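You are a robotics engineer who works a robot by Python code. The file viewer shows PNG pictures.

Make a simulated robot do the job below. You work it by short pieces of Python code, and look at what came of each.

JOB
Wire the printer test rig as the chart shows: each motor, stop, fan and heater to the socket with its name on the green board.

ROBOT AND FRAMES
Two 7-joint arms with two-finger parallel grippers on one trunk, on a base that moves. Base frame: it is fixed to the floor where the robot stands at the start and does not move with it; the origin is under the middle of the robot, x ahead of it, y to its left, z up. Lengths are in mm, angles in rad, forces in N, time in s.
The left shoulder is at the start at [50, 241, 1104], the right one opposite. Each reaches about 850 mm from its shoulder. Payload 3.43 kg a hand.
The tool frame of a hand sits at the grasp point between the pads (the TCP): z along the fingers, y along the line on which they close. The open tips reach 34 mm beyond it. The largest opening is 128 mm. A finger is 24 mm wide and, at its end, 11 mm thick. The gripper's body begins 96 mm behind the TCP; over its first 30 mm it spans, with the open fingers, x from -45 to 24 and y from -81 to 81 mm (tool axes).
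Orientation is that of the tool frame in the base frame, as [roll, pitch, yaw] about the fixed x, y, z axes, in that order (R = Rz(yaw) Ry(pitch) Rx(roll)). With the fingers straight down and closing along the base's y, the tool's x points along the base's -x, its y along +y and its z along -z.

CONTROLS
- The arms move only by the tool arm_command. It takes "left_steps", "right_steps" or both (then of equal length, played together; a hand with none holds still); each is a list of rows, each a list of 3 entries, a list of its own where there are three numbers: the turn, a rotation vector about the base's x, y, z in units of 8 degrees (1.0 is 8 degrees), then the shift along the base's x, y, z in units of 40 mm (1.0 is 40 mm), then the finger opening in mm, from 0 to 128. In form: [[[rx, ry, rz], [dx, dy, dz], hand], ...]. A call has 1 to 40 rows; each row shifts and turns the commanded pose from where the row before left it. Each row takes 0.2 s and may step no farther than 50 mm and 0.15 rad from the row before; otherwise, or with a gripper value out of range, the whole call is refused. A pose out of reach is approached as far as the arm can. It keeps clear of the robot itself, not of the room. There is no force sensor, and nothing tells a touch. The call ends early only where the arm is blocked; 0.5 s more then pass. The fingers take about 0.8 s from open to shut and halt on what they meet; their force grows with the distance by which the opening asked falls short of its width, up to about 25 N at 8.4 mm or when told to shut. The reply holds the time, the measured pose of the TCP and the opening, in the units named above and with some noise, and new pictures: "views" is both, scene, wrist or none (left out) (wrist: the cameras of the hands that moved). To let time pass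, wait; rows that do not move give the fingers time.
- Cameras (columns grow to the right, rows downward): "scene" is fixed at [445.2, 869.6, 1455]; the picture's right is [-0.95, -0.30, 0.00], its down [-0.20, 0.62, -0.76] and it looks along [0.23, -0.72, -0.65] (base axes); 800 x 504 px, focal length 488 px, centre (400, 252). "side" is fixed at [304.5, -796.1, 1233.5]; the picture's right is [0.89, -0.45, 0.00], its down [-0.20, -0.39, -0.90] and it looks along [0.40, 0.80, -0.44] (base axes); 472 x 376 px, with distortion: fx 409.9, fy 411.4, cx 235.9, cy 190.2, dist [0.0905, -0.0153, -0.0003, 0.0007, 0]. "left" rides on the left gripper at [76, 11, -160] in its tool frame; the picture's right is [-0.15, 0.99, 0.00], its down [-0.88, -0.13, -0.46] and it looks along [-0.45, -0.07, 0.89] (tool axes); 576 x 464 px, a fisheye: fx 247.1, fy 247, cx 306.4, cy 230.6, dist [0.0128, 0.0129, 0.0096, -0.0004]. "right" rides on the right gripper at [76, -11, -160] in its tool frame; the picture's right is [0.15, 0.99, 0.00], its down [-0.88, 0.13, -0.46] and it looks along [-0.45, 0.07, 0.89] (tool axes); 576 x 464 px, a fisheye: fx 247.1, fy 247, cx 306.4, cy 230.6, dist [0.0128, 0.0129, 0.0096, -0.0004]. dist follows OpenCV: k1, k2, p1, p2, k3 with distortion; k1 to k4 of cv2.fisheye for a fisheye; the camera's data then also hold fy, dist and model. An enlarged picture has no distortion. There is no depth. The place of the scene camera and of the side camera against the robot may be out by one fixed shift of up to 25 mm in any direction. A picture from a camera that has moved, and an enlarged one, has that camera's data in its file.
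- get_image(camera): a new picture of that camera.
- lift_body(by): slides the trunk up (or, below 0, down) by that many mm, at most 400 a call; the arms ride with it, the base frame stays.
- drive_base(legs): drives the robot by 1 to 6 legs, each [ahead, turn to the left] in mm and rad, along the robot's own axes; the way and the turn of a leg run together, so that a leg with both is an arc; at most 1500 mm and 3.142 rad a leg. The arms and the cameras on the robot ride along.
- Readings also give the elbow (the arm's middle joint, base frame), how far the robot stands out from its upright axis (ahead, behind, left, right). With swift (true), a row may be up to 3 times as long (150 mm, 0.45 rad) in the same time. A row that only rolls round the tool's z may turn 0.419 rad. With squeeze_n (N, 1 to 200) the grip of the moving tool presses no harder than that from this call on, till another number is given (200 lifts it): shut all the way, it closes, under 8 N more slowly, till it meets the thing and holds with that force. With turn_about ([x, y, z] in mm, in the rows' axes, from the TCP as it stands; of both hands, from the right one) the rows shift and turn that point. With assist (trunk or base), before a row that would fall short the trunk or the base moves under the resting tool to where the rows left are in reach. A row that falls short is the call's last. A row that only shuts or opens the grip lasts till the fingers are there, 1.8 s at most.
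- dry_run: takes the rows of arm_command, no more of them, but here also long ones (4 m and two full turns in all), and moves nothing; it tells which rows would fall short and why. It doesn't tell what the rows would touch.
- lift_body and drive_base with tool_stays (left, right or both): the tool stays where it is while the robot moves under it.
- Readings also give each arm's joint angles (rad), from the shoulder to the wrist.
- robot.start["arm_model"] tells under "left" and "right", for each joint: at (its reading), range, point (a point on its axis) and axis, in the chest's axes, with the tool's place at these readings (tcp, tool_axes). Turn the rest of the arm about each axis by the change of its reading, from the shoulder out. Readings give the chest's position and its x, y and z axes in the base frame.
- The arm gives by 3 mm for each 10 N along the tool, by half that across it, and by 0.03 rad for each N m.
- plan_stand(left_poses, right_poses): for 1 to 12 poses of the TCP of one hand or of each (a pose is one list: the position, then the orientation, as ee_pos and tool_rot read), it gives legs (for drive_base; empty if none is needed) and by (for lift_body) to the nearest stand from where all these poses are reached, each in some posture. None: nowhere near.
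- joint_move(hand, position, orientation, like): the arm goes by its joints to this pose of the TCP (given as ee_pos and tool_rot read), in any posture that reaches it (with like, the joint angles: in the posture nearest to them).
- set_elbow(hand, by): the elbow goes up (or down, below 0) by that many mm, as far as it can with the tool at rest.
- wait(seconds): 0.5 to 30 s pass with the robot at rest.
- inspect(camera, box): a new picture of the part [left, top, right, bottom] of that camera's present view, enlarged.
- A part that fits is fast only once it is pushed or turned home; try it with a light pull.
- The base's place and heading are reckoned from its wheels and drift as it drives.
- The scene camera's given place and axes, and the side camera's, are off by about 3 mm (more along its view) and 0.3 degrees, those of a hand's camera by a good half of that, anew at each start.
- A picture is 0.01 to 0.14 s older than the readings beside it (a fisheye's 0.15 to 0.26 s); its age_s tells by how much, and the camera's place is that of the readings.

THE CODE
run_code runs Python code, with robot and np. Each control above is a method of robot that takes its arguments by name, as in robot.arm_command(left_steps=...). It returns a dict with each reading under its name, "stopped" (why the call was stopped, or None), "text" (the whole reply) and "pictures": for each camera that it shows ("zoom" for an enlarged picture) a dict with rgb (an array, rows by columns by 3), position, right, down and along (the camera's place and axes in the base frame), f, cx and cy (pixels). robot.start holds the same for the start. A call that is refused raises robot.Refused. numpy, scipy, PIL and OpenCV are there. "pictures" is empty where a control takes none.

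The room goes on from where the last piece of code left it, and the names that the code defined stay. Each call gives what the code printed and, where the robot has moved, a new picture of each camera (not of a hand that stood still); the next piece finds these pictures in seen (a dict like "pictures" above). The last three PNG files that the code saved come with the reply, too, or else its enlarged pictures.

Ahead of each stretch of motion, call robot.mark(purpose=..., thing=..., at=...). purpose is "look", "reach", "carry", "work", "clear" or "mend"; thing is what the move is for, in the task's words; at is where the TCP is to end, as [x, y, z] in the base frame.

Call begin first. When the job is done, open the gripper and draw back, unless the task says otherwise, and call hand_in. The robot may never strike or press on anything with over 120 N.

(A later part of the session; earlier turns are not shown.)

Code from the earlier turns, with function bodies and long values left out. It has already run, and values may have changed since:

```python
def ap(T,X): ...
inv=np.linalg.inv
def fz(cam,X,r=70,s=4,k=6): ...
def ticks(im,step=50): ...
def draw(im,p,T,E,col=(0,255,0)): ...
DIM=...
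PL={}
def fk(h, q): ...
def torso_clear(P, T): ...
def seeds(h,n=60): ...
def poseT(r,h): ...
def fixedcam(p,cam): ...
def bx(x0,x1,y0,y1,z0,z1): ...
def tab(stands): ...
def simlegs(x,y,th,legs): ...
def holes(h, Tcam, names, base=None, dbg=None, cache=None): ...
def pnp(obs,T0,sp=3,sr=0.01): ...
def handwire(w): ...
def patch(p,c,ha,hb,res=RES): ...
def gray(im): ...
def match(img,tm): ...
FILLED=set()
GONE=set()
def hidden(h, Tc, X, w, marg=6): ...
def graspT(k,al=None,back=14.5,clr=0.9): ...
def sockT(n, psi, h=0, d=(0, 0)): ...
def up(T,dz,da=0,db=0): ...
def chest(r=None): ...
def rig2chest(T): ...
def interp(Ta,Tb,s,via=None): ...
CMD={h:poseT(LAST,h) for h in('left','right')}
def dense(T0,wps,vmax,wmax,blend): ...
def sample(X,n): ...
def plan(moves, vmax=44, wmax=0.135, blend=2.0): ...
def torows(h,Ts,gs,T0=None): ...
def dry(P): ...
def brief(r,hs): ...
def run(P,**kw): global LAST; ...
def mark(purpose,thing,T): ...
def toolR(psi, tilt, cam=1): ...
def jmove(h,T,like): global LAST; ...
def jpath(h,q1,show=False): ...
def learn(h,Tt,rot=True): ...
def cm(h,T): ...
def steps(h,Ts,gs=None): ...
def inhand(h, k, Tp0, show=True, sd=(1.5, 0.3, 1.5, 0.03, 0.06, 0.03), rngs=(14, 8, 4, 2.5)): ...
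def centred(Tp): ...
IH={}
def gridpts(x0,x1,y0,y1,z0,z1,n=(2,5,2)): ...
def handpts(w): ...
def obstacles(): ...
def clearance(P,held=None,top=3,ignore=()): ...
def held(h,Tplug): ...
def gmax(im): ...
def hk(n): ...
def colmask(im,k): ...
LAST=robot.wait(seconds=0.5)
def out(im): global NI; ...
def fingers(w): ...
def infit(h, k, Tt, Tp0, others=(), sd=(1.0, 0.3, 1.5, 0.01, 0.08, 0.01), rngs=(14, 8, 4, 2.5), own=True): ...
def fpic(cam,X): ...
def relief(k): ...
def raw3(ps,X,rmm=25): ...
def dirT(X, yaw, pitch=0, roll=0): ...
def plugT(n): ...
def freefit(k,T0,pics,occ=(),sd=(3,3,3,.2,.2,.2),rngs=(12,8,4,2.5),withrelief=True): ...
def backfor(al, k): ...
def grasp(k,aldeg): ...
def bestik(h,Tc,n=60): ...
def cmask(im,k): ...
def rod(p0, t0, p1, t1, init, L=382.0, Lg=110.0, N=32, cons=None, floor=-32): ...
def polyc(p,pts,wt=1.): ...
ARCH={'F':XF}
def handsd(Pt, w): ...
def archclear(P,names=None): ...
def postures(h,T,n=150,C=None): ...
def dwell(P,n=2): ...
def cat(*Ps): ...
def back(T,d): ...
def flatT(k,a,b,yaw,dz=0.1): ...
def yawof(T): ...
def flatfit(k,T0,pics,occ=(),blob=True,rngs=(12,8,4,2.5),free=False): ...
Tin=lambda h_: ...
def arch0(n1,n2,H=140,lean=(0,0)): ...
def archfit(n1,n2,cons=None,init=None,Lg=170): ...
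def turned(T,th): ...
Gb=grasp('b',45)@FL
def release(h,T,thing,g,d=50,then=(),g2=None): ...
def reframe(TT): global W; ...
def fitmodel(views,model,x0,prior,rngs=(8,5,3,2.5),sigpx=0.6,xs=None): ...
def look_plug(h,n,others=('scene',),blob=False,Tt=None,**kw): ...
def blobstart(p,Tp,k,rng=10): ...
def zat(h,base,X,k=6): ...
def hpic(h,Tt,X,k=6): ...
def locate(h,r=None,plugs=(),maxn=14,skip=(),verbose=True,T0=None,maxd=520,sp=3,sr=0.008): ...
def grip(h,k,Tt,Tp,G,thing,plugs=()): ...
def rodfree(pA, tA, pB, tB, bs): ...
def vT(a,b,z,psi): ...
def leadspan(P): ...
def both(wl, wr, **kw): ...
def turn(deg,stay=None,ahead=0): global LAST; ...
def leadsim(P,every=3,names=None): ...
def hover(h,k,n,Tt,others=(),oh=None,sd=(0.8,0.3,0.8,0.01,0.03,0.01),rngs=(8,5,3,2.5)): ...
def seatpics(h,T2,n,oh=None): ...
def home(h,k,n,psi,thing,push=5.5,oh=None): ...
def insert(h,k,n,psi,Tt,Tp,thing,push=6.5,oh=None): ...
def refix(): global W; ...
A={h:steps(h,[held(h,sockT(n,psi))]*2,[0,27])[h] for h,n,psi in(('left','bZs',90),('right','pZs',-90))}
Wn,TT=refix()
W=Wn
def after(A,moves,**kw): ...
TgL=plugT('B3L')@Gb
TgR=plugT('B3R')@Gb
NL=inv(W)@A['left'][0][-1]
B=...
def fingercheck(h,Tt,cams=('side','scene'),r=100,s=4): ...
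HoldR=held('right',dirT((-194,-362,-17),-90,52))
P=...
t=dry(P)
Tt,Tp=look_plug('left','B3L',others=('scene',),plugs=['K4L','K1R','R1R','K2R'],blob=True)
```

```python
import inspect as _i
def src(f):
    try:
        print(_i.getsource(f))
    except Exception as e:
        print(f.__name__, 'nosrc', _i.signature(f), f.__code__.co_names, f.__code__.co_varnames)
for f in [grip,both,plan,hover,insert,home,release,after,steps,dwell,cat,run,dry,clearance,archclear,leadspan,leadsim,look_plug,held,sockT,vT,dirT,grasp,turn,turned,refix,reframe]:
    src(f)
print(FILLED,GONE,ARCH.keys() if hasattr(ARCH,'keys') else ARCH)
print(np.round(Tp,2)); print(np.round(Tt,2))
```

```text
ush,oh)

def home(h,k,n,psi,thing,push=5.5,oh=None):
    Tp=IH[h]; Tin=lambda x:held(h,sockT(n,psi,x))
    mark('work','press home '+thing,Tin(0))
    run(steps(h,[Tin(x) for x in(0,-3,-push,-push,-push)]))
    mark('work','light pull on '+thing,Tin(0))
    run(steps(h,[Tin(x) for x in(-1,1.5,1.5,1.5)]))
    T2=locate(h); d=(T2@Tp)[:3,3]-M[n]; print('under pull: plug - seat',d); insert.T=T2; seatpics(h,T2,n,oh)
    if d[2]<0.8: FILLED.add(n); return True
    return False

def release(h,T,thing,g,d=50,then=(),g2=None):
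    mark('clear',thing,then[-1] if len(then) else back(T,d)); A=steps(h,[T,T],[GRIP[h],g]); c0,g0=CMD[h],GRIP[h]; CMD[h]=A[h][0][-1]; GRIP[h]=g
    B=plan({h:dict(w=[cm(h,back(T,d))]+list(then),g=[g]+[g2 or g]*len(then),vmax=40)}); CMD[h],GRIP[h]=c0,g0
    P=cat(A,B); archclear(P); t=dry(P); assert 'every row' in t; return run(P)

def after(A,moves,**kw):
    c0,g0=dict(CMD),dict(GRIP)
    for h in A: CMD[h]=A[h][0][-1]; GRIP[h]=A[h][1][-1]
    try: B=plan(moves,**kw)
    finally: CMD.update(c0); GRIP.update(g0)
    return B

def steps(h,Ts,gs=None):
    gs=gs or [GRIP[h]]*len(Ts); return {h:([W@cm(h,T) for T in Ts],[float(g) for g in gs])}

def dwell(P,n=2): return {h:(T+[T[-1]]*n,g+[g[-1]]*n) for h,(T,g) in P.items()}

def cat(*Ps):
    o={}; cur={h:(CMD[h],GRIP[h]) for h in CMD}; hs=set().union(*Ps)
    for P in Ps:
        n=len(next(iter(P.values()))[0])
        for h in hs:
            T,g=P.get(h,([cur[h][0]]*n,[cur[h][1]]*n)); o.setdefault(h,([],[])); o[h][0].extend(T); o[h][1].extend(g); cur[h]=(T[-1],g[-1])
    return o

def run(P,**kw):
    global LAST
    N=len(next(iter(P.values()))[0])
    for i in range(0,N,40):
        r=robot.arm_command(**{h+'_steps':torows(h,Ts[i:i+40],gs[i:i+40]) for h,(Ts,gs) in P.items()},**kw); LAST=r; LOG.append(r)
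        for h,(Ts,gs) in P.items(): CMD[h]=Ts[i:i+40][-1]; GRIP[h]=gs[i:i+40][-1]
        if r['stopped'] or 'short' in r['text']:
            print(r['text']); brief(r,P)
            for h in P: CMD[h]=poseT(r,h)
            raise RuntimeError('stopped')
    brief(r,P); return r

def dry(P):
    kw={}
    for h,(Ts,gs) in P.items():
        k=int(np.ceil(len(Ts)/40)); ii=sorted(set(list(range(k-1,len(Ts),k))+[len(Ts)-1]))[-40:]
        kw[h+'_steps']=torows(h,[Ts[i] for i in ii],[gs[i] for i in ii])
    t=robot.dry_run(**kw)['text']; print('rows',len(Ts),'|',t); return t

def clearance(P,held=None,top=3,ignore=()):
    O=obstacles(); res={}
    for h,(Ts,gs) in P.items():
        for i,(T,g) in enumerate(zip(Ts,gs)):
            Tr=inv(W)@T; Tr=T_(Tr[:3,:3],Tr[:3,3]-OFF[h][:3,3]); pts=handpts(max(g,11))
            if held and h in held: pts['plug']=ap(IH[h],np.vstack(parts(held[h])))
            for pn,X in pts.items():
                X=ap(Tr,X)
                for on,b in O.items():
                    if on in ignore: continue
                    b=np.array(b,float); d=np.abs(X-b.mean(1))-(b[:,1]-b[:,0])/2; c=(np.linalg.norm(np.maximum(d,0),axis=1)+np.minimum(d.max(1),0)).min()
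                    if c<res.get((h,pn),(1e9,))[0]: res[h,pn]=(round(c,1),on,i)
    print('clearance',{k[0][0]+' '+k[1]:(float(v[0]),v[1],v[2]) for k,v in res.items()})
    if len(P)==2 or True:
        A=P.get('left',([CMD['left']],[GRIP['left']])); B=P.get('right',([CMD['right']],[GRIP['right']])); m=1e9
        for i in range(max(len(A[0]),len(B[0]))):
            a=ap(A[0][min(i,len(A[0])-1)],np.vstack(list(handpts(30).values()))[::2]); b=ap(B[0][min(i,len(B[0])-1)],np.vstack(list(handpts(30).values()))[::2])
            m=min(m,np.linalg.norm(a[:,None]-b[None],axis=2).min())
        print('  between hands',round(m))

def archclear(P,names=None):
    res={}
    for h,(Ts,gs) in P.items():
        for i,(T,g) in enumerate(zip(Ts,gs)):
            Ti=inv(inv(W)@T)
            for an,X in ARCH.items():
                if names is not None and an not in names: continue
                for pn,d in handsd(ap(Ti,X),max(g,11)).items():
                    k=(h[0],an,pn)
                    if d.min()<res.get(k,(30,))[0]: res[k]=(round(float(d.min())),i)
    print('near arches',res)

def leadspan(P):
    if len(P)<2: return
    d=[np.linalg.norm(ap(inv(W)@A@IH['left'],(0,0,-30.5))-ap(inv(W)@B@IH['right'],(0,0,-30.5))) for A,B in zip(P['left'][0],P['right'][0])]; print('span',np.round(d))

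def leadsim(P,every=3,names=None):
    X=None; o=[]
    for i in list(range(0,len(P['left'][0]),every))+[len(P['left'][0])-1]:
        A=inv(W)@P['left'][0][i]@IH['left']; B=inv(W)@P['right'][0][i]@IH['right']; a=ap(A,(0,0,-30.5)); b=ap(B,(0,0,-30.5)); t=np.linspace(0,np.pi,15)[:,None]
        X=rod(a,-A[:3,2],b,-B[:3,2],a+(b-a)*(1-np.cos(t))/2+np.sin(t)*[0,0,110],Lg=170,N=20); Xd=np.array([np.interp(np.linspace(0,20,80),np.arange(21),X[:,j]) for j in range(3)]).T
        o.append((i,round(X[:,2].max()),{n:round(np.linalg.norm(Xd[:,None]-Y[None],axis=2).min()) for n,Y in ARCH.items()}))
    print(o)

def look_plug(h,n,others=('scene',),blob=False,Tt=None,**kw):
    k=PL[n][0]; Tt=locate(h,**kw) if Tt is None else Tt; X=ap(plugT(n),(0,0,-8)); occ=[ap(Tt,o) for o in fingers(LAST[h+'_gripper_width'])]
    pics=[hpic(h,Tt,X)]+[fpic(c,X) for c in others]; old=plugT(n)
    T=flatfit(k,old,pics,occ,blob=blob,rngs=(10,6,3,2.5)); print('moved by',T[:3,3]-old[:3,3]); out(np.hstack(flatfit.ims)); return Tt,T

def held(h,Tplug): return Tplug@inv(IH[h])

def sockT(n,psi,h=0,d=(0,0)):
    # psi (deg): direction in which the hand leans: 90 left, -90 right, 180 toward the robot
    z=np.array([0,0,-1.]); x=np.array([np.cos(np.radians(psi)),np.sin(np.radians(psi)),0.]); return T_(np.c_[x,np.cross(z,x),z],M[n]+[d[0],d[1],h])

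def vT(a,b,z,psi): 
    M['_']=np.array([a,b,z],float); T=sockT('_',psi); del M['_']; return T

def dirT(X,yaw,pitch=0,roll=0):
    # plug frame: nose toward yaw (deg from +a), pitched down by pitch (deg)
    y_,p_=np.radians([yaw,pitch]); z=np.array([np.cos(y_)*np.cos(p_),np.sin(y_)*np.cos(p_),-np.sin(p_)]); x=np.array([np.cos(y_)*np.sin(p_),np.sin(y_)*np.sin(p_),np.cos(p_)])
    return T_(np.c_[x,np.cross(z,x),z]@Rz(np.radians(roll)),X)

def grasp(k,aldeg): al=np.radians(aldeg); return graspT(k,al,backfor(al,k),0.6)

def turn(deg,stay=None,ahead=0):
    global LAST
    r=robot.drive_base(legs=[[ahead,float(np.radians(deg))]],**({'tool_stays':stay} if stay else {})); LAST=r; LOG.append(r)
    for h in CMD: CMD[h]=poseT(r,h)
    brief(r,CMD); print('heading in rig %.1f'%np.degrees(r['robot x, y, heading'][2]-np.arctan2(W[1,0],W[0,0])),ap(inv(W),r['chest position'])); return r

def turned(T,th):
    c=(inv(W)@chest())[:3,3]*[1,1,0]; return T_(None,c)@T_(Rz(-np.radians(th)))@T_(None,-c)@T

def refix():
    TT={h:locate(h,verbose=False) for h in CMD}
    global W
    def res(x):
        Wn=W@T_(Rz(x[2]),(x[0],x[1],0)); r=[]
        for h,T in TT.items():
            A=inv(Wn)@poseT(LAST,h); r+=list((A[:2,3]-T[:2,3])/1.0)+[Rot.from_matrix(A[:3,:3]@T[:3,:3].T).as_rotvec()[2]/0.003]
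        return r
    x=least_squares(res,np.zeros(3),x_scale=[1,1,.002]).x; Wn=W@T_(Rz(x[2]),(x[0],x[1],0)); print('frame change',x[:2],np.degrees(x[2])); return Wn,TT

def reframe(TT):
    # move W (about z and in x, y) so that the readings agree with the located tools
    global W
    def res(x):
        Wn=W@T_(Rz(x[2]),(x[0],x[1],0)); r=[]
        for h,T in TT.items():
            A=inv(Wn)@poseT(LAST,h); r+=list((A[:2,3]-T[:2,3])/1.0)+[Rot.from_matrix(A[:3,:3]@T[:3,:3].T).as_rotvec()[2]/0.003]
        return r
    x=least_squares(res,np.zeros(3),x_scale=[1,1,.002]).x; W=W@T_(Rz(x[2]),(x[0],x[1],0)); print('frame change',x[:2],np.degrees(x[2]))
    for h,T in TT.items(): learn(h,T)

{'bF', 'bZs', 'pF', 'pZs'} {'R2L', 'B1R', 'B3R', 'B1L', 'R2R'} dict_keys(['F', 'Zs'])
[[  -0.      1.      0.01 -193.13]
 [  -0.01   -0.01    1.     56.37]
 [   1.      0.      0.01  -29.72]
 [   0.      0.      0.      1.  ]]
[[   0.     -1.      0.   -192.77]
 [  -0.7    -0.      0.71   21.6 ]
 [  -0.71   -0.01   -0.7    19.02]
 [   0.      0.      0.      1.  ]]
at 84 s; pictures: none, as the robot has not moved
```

```python
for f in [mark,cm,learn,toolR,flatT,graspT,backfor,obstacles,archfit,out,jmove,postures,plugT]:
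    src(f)
print(PL); print(DIM)
s=robot.get_image(camera='scene')['pictures']['scene']['rgb']; s2=robot.get_image(camera='side')['pictures']['side']['rgb']
from PIL import Image
Image.fromarray(s).resize((1600,1008),Image.LANCZOS).save('a.png'); Image.fromarray(s2).resize((944,752),Image.LANCZOS).save('b.png')
```

```text
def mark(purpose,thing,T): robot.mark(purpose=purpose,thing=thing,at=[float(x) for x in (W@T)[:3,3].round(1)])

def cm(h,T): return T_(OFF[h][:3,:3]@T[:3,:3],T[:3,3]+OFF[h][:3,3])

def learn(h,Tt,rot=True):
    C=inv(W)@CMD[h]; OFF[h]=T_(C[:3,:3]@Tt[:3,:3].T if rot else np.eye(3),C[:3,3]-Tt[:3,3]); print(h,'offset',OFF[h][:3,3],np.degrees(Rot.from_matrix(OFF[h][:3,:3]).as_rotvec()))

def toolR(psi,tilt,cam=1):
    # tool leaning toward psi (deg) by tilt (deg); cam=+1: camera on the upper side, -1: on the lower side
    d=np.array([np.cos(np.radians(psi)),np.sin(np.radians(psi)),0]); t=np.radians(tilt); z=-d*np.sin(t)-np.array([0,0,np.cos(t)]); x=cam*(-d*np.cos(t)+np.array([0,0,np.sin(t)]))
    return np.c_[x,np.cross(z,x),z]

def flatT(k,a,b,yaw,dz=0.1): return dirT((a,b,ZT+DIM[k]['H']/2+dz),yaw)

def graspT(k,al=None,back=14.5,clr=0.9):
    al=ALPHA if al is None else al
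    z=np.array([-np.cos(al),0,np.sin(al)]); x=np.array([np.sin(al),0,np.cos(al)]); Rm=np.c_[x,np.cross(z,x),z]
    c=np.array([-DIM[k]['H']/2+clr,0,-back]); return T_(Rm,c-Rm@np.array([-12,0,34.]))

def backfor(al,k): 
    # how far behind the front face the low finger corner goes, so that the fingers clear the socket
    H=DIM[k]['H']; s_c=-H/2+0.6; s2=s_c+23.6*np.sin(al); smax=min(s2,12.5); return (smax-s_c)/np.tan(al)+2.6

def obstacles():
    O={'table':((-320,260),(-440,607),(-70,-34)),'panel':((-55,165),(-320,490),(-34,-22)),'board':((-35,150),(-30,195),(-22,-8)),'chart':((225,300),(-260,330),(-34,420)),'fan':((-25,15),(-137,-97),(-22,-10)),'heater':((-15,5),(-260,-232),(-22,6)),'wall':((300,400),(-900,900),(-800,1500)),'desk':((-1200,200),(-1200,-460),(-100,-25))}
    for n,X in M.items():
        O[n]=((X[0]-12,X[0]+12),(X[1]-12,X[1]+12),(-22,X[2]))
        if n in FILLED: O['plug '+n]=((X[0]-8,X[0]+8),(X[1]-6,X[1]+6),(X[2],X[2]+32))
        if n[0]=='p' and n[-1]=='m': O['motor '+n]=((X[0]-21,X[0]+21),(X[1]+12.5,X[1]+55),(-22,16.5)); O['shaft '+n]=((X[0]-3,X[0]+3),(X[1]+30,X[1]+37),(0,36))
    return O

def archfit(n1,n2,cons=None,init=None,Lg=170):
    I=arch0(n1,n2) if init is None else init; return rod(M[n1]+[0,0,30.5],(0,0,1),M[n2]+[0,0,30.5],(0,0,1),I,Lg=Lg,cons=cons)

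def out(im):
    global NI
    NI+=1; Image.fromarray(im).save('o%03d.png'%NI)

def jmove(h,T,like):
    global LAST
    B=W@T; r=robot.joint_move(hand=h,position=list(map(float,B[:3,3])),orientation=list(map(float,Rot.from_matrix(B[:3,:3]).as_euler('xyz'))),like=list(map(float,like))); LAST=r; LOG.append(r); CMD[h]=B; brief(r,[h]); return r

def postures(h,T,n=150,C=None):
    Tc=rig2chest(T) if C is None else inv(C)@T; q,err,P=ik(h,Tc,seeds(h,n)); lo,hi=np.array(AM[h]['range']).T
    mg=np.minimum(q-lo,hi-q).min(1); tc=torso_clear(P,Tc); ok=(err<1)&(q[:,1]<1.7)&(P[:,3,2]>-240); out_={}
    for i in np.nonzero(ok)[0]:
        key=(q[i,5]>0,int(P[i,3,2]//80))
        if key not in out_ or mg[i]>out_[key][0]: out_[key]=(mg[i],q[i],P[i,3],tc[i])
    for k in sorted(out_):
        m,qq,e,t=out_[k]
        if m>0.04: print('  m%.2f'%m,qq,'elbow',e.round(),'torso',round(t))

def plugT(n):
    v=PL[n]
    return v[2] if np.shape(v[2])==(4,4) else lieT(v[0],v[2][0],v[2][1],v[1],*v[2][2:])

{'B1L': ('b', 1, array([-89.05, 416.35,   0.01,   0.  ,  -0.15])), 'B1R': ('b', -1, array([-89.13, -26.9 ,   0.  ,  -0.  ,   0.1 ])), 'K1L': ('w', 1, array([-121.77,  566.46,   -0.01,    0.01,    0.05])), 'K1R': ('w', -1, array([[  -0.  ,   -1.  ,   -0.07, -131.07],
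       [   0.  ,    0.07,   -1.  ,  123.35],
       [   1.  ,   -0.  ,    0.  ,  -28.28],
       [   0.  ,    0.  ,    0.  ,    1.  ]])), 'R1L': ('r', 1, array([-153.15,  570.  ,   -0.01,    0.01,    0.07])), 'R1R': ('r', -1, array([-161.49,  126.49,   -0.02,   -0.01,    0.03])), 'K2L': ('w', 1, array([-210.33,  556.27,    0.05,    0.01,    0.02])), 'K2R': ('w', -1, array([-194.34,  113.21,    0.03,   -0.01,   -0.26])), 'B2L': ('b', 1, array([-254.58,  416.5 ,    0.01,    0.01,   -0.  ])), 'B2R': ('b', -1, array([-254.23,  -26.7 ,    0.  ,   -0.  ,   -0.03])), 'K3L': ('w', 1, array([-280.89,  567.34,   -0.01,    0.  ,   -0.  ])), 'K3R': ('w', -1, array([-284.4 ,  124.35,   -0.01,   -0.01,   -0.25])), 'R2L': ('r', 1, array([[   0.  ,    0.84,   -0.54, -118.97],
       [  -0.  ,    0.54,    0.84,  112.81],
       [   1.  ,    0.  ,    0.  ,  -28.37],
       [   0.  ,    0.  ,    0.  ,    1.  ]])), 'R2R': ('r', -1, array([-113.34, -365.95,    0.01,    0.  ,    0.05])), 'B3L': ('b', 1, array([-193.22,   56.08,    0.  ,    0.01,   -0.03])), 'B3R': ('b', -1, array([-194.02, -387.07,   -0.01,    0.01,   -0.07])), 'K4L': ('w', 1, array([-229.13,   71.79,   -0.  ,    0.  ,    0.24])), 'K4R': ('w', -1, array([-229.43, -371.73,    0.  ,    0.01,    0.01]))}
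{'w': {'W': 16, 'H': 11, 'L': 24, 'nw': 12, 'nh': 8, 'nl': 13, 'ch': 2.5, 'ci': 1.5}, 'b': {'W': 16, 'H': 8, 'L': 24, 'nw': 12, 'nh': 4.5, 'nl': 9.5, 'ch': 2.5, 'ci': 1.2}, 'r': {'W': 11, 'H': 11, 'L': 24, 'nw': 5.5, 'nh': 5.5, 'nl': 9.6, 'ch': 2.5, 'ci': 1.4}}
at 84 s; pictures: a.png, b.png
```

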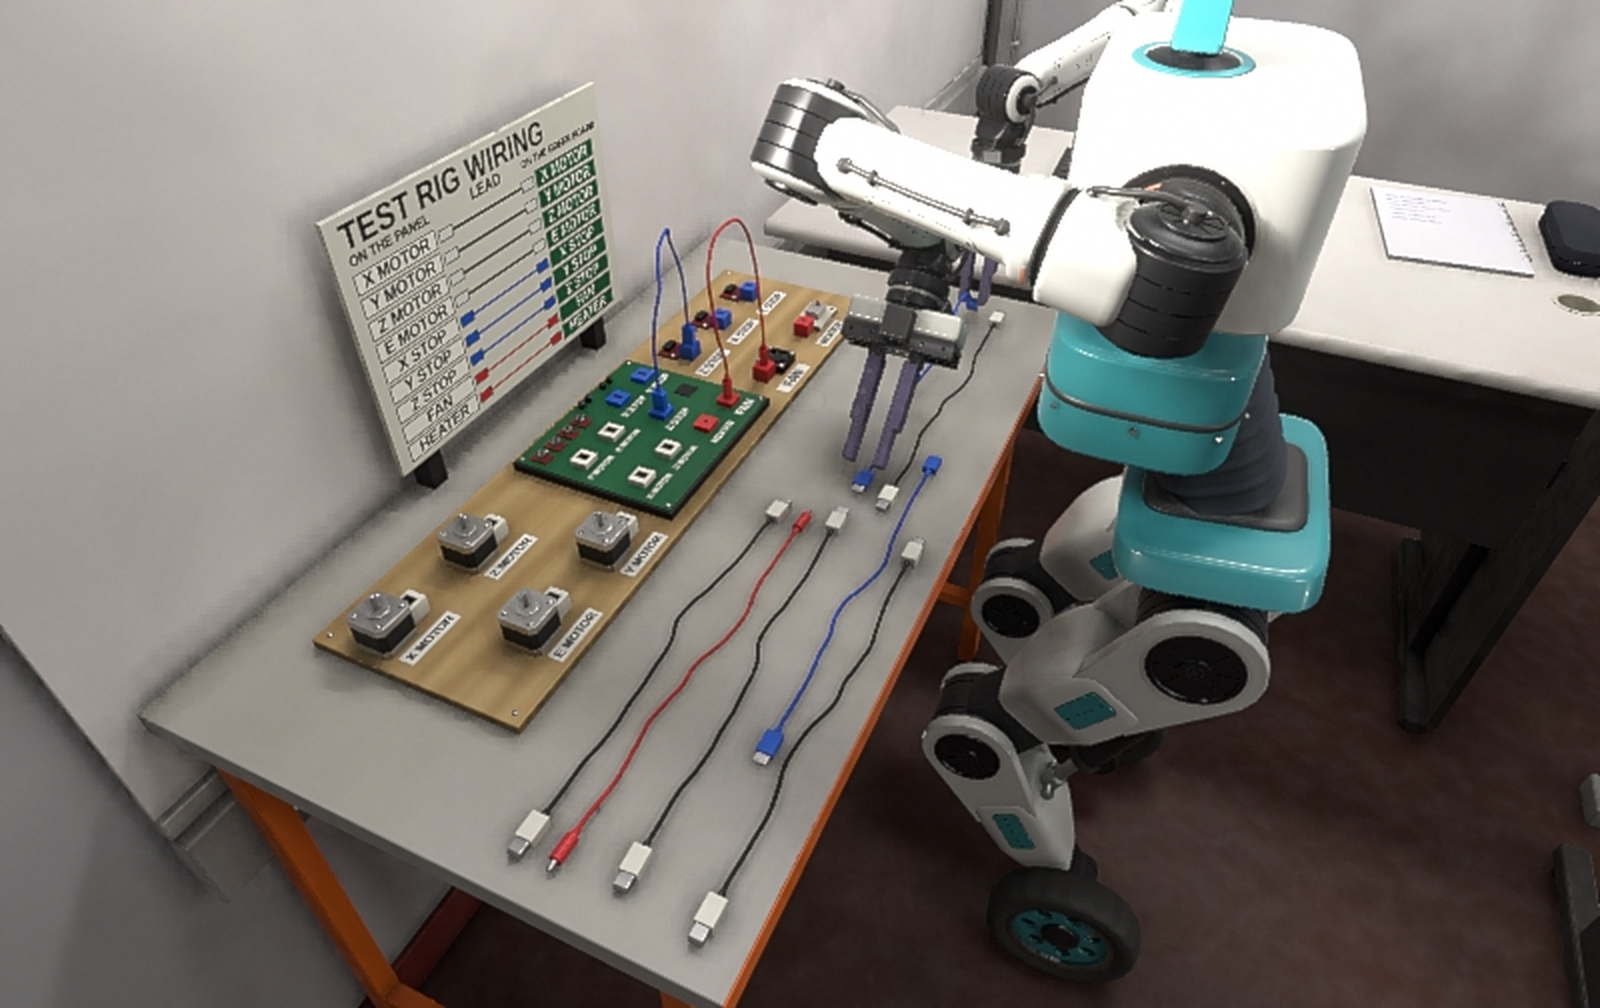

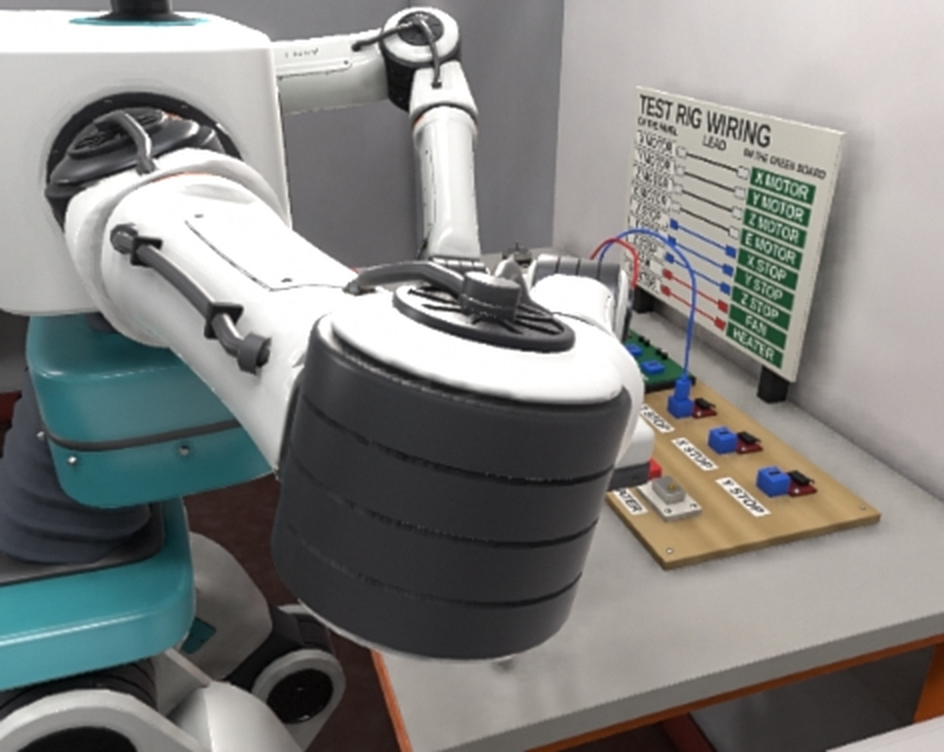

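```python
Tp=flatT('b',Tp[0,3],Tp[1,3],yawof(Tp),0.25)
TT['left']=grip('left','b',Tt,Tp,Gb,'left plug of the blue lead for the Y STOP',plugs=['K4L','K2R']); GONE.add('B3L')
print(LAST['left_gripper_width'],LAST['right_gripper_width'])
```

```text
left offset [-0.29  0.24  0.51] [0.1  0.29 0.2 ]
left t 85.0 rig [-193.3   21.2   -0.5] err [ 0.3 -1.4 -0.4] 0.29deg w 15.1 q [ 1.69 -0.17 -2.18  1.77 -1.38  1.7   0.21] elbow [-150.   92.  345.] chest z 1106.6
left located by LbF(0) LbH(0) K4L(0) K2R(1) 
  sd [0.3  0.34 0.23]  tool-vs-reading [-0.5   0.45 -0.11] [-0.02 -0.31  0.02]
tool - wanted [-0.3  -0.69  0.01]
in hand: change [0.03 0.11 0.07] [ 0.2   0.4  -0.06] sd [0.23 0.11 0.49 0.36 0.43 0.46]
vs nominal [0.08 0.06 0.73]
15.1 14.7
at 85 s; pictures: scene, left, side, o036.png
```

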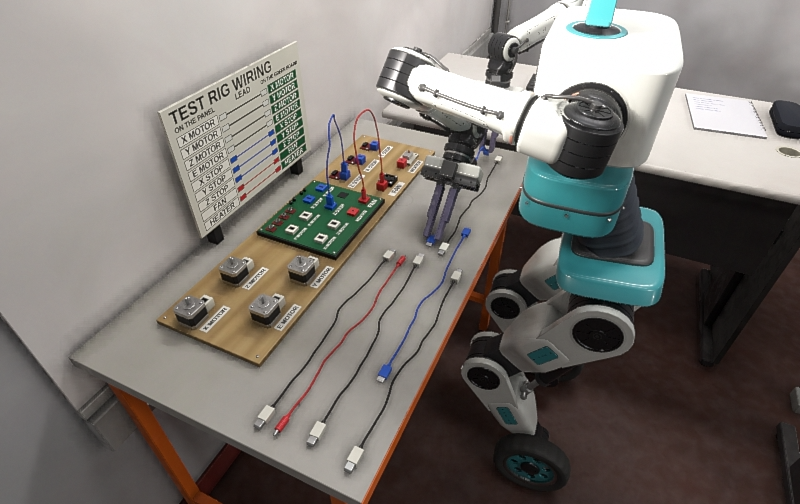

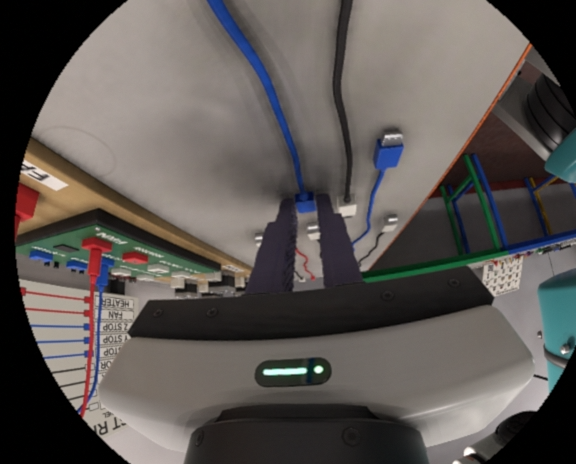

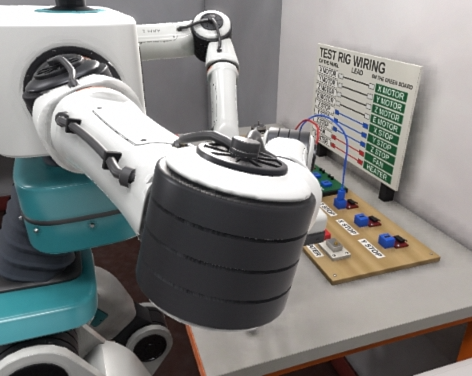

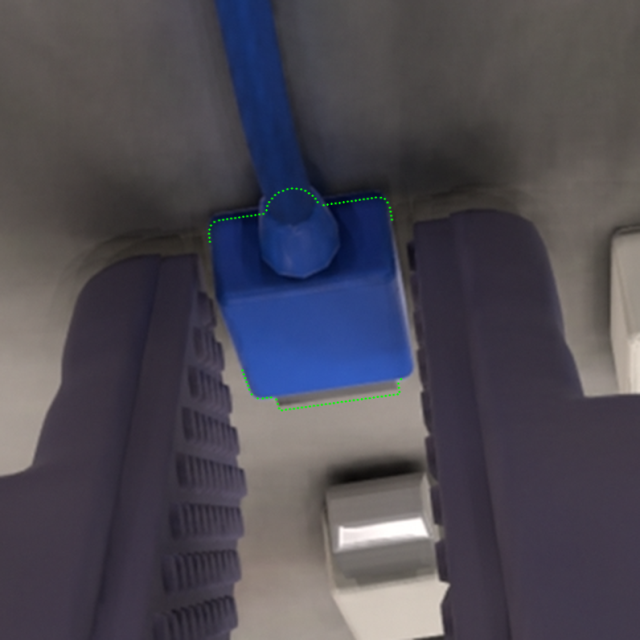

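```python
Tt=locate('left',plugs=['K4L','K2R'],T0=TT['left'],sp=1.5,sr=0.004); TT['left']=Tt
IH['left']=infit('left','b',Tt,IH['left'],sd=(0.4,0.5,0.6,0.01,0.015,0.01),rngs=(8,5,3,2.5)); print('vs nominal',(Gb@IH['left'])[:3,3]); out(infit.ims[0])
print(np.round(IH['left'],3)); print(np.round(IH['right'],3))
for h in CMD: print(h,np.round(inv(W)@CMD[h]@IH[h],2))
for n,X in ARCH.items(): print(n,np.round(X[::6]))
```

```text
left located by LbF(0) LbH(0) K4L(0) K2R(1) 
  sd [0.3  0.33 0.23]  tool-vs-reading [-0.5   0.46 -0.06] [-0.   -0.28  0.02]
in hand: change [-0.15 -0.01 -0.2 ] [0.1  1.03 0.03] sd [0.23 0.11 0.48 0.38 0.41 0.46]
vs nominal [0.19 0.02 0.52]
[[-0.69 -0.   -0.72 -3.99]
 [ 0.   -1.    0.01 -0.02]
 [-0.72  0.    0.69 44.91]
 [ 0.    0.    0.    1.  ]]
[[-0.7   0.   -0.71 -4.77]
 [-0.   -1.   -0.   -0.19]
 [-0.71 -0.    0.7  44.2 ]
 [ 0.    0.    0.    1.  ]]
left [[   0.      1.      0.   -193.66]
 [  -0.03   -0.      1.     57.18]
 [   1.     -0.      0.03  -28.99]
 [   0.      0.      0.      1.  ]]
right [[   0.     -1.     -0.   -193.31]
 [  -0.79   -0.     -0.61 -361.08]
 [   0.61    0.     -0.79  -16.37]
 [   0.      0.      0.      1.  ]]
F [[   0.    0.   30.]
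 [   8.    3.  103.]
 [  23.  -15.  169.]
 [  26.  -82.  184.]
 [  12. -102.  121.]
 [  -4.  -87.   53.]]
Zs [[ 60.  55.  30.]
 [ 60.  54. 102.]
 [ 70.  23. 164.]
 [ 90. -41. 175.]
 [103. -85. 123.]
 [105. -91.  52.]]
at 85 s; pictures: o037.png
```

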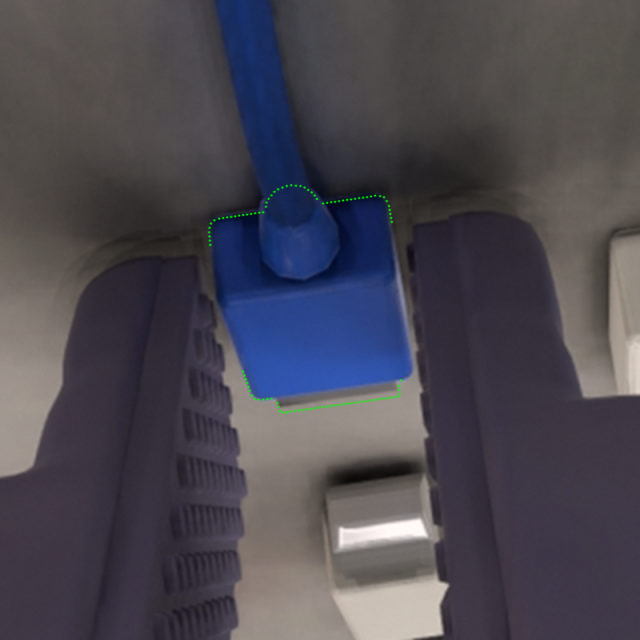

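```python
learn('left',TT['left'])
pl=[dirT((-193,45,-8),90,42),vT(-175,35,60,90),vT(-70,75,118,90),vT(50,105,122,90),vT(124,80,112,90),vT(124,8,62,90),sockT('bYs',90,15)]
pr=[dirT((-193,-345,5),-90,72),vT(-175,-285,60,-90),vT(-70,-215,118,-90),vT(50,-185,122,-90),vT(112,-205,112,-90),vT(108,-258,60,-90),sockT('pYs',-90,15)]
P=dwell(both([held('left',T) for T in pl],[held('right',T) for T in pr]))
leadspan(P); leadsim(P,2); archclear(P); clearance(P,{'left':'b','right':'b'}); t=dry(P)
```

```text
left offset [0.01 0.92 0.44] [0.01 0.19 0.25]
span [370. 369. 366. 364. 362. 360. 357. 351. 344. 338. 332. 327. 322. 315. 306. 298. 292. 290. 290. 289. 287. 282. 274. 266. 262. 260. 260. 260.]
[(0, 34, {'F': 192, 'Zs': 262}), (2, 49, {'F': 189, 'Zs': 260}), (4, 64, {'F': 188, 'Zs': 257}), (6, 80, {'F': 188, 'Zs': 255}), (8, 109, {'F': 187, 'Zs': 249}), (10, 137, {'F': 186, 'Zs': 243}), (12, 163, {'F': 182, 'Zs': 235}), (14, 205, {'F': 146, 'Zs': 188}), (16, 244, {'F': 105, 'Zs': 128}), (18, 251, {'F': 62, 'Zs': 71}), (20, 247, {'F': 88, 'Zs': 57}), (22, 219, {'F': 95, 'Zs': 41}), (24, 169, {'F': 92, 'Zs': 19}), (26, 160, {'F': 92, 'Zs': 17}), (27, 160, {'F': 92, 'Zs': 17})]
near arches {}
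clearance {'l body': (26.6, 'chart', 22), 'l cam': (66.7, 'chart', 22), 'l wrist': (53.9, 'chart', 22), 'l fing': (2.1, 'table', 0), 'l plug': (1.0, 'table', 0), 'r body': (54.8, 'chart', 21), 'r cam': (84.2, 'chart', 21), 'r wrist': (116.2, 'chart', 21), 'r fing': (17.2, 'pYs', 25), 'r plug': (5.5, 'pYs', 25)}
  between hands 109
rows 28 | every row is in reach
at 85 s; pictures: scene, side
```

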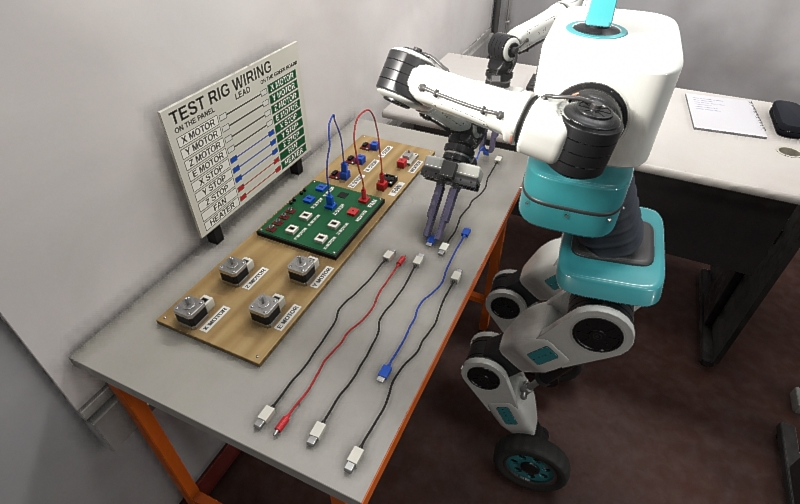

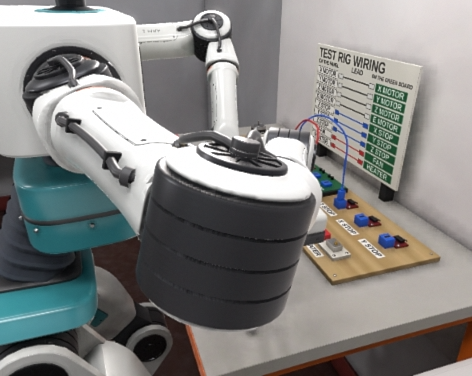

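```python
mark('carry','blue lead to the Y STOP sockets',held('left',pl[-1]))
run(P)
TT={h:locate(h) for h in CMD}
HP={}
HP['left']=hover('left','b','bYs',TT['left'],others=('scene',),oh=('right',TT['right']))
HP['right']=hover('right','b','pYs',TT['right'],others=('side',),oh=('left',TT['left']))
```

```text
left t 90.7 rig [119.3  29.1  48.6] err [-0.7 -1.5 -0.7] 0.19deg w 15.0 q [ 1.43  0.39 -1.73  0.72 -0.66  1.21 -1.55] elbow [-168.  260.  282.] chest z 1107.0
right t 90.7 rig [ 105.9 -288.9   47.6] err [-0.2 -1.5 -0.4] 0.24deg w 14.7 q [ 1.51  0.76 -1.87  1.   -0.57  1.14 -1.6 ] elbow [-172. -519.  304.] chest z 1107.0
left located by bH(0) Ls-90(0) pH(1) Ls-175(0) LH(0) Ls-260(0) 
  sd [0.27 0.12 0.41]  tool-vs-reading [0.08 0.05 0.39] [ 0.01 -0.01  0.17]
right located by pH(1) Ls-175(1) LH(1) Ls-90(1) LF(1) bH(0) LbYs(0) LbF(1) LbXs(1) LbZs(0) 
  sd [0.21 0.14 0.37]  tool-vs-reading [-0.94 -0.13 -1.06] [-0.01  0.07  0.08]
in hand: change [-0.34 -0.26  0.35] [0.2  1.34 0.34] sd [0.11 0.06 0.2  0.27 0.33 0.43]
nose - socket [-0.52 -0.35  5.24] axis [-0.23  1.41] psi 90.2
in hand: change [-0.49 -0.1   0.39] [0.03 1.85 0.12] sd [0.07 0.07 0.11 0.27 0.32 0.42]
nose - socket [-0.13 -1.08  4.36] axis [-0.11 -1.81] psi -90.2
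at 91 s; pictures: scene, right, left, side, o038.png, o039.png
```

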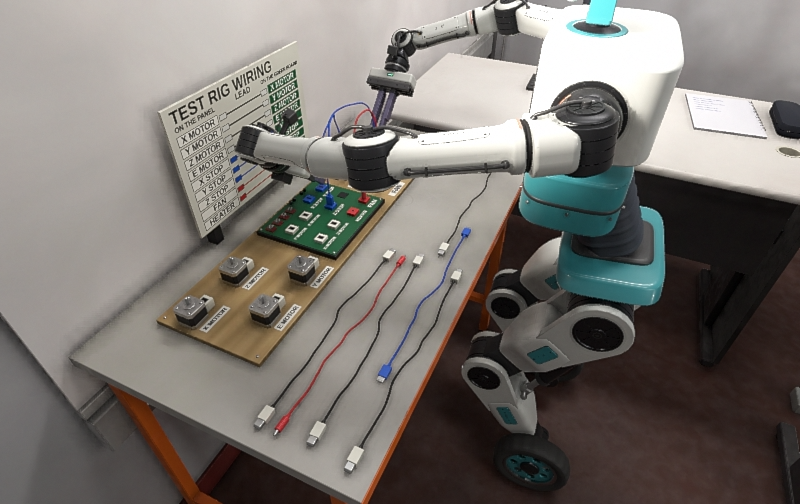

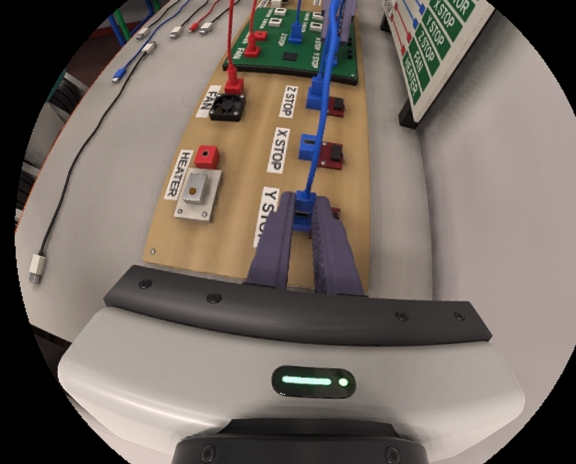

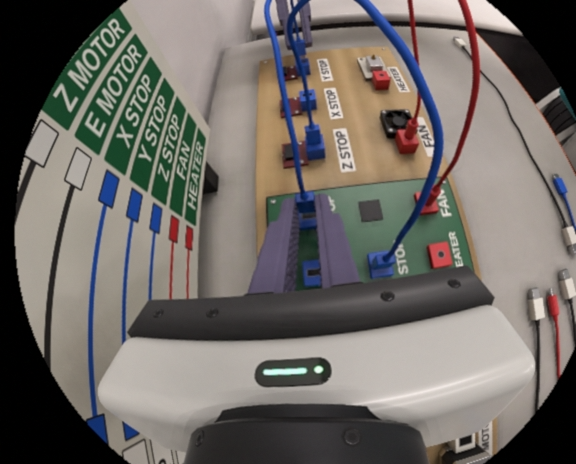

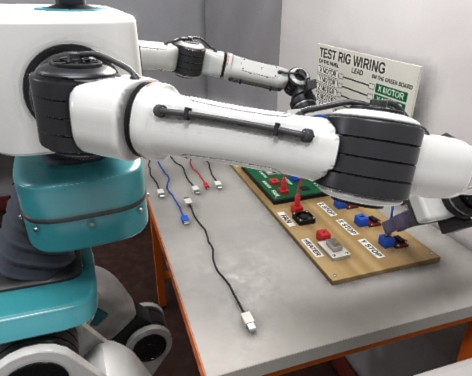

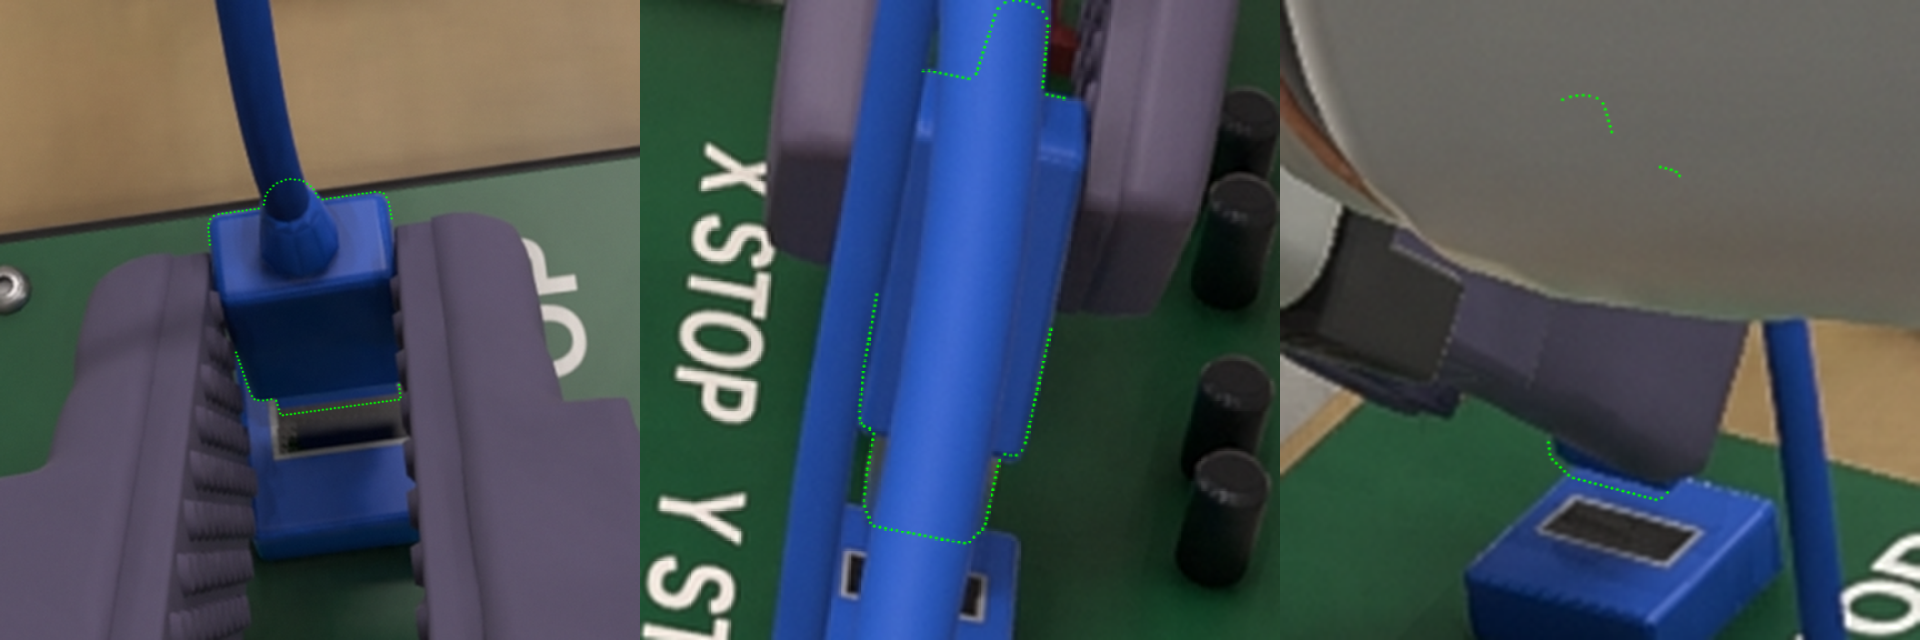

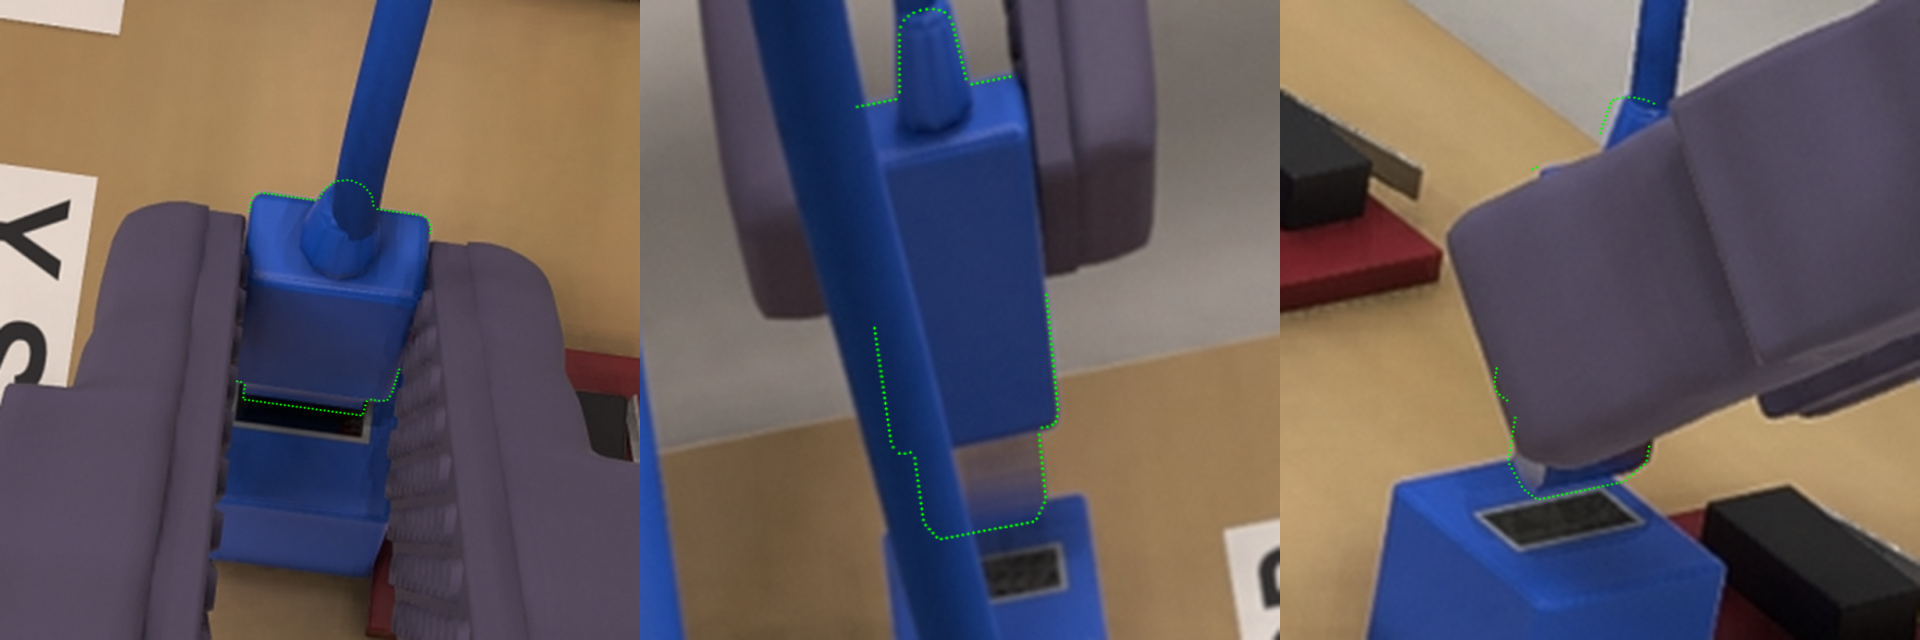

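```python
ok=insert('left','b','bYs',90,TT['left'],HP['left'],'blue plug in the Y STOP socket on the board',oh='right'); print(ok)
```

```text
left offset [0.44 1.55 0.33] [-0.06  0.16 -0.28]
left t 92.2 rig [120.4  30.9  40.4] err [-0.  -1.2  3. ] 0.40deg w 15.0 q [ 1.4   0.37 -1.7   0.66 -0.64  1.23 -1.61] elbow [-169.  255.  270.] chest z 1108.5
left located by bH(0) LbH(1) Ls-90(1) pH(0) Ls-175(0) LH(0) Ls-260(0) 
  sd [0.25 0.09 0.38]  tool-vs-reading [ 0.04 -0.26 -0.32] [-0.06  0.09  0.08]
half in: plug - seat [ 0.53 -0.13  6.8 ] nose in by 2.7
left t 93.3 rig [120.2  31.3  34.5] err [ 0.3 -0.9  7.1] 0.71deg w 15.0 q [ 1.38  0.36 -1.7   0.64 -0.64  1.23 -1.62] elbow [-171.  252.  267.] chest z 1108.4
left t 94.2 rig [120.   30.4  34.6] err [-0.  -1.8 -0.8] 0.31deg w 15.0 q [ 1.39  0.37 -1.71  0.67 -0.65  1.22 -1.6 ] elbow [-168.  252.  267.] chest z 1108.2
left located by bH(0) LbH(1) Ls-90(1) pH(1) Ls-175(0) LH(0) Ls-260(0) 
  sd [0.24 0.09 0.36]  tool-vs-reading [ 0.11 -0.19 -0.78] [0.01 0.03 0.16]
under pull: plug - seat [ 0.21 -0.23  0.19]
True
at 94 s; pictures: scene, left, side, o040.png
```

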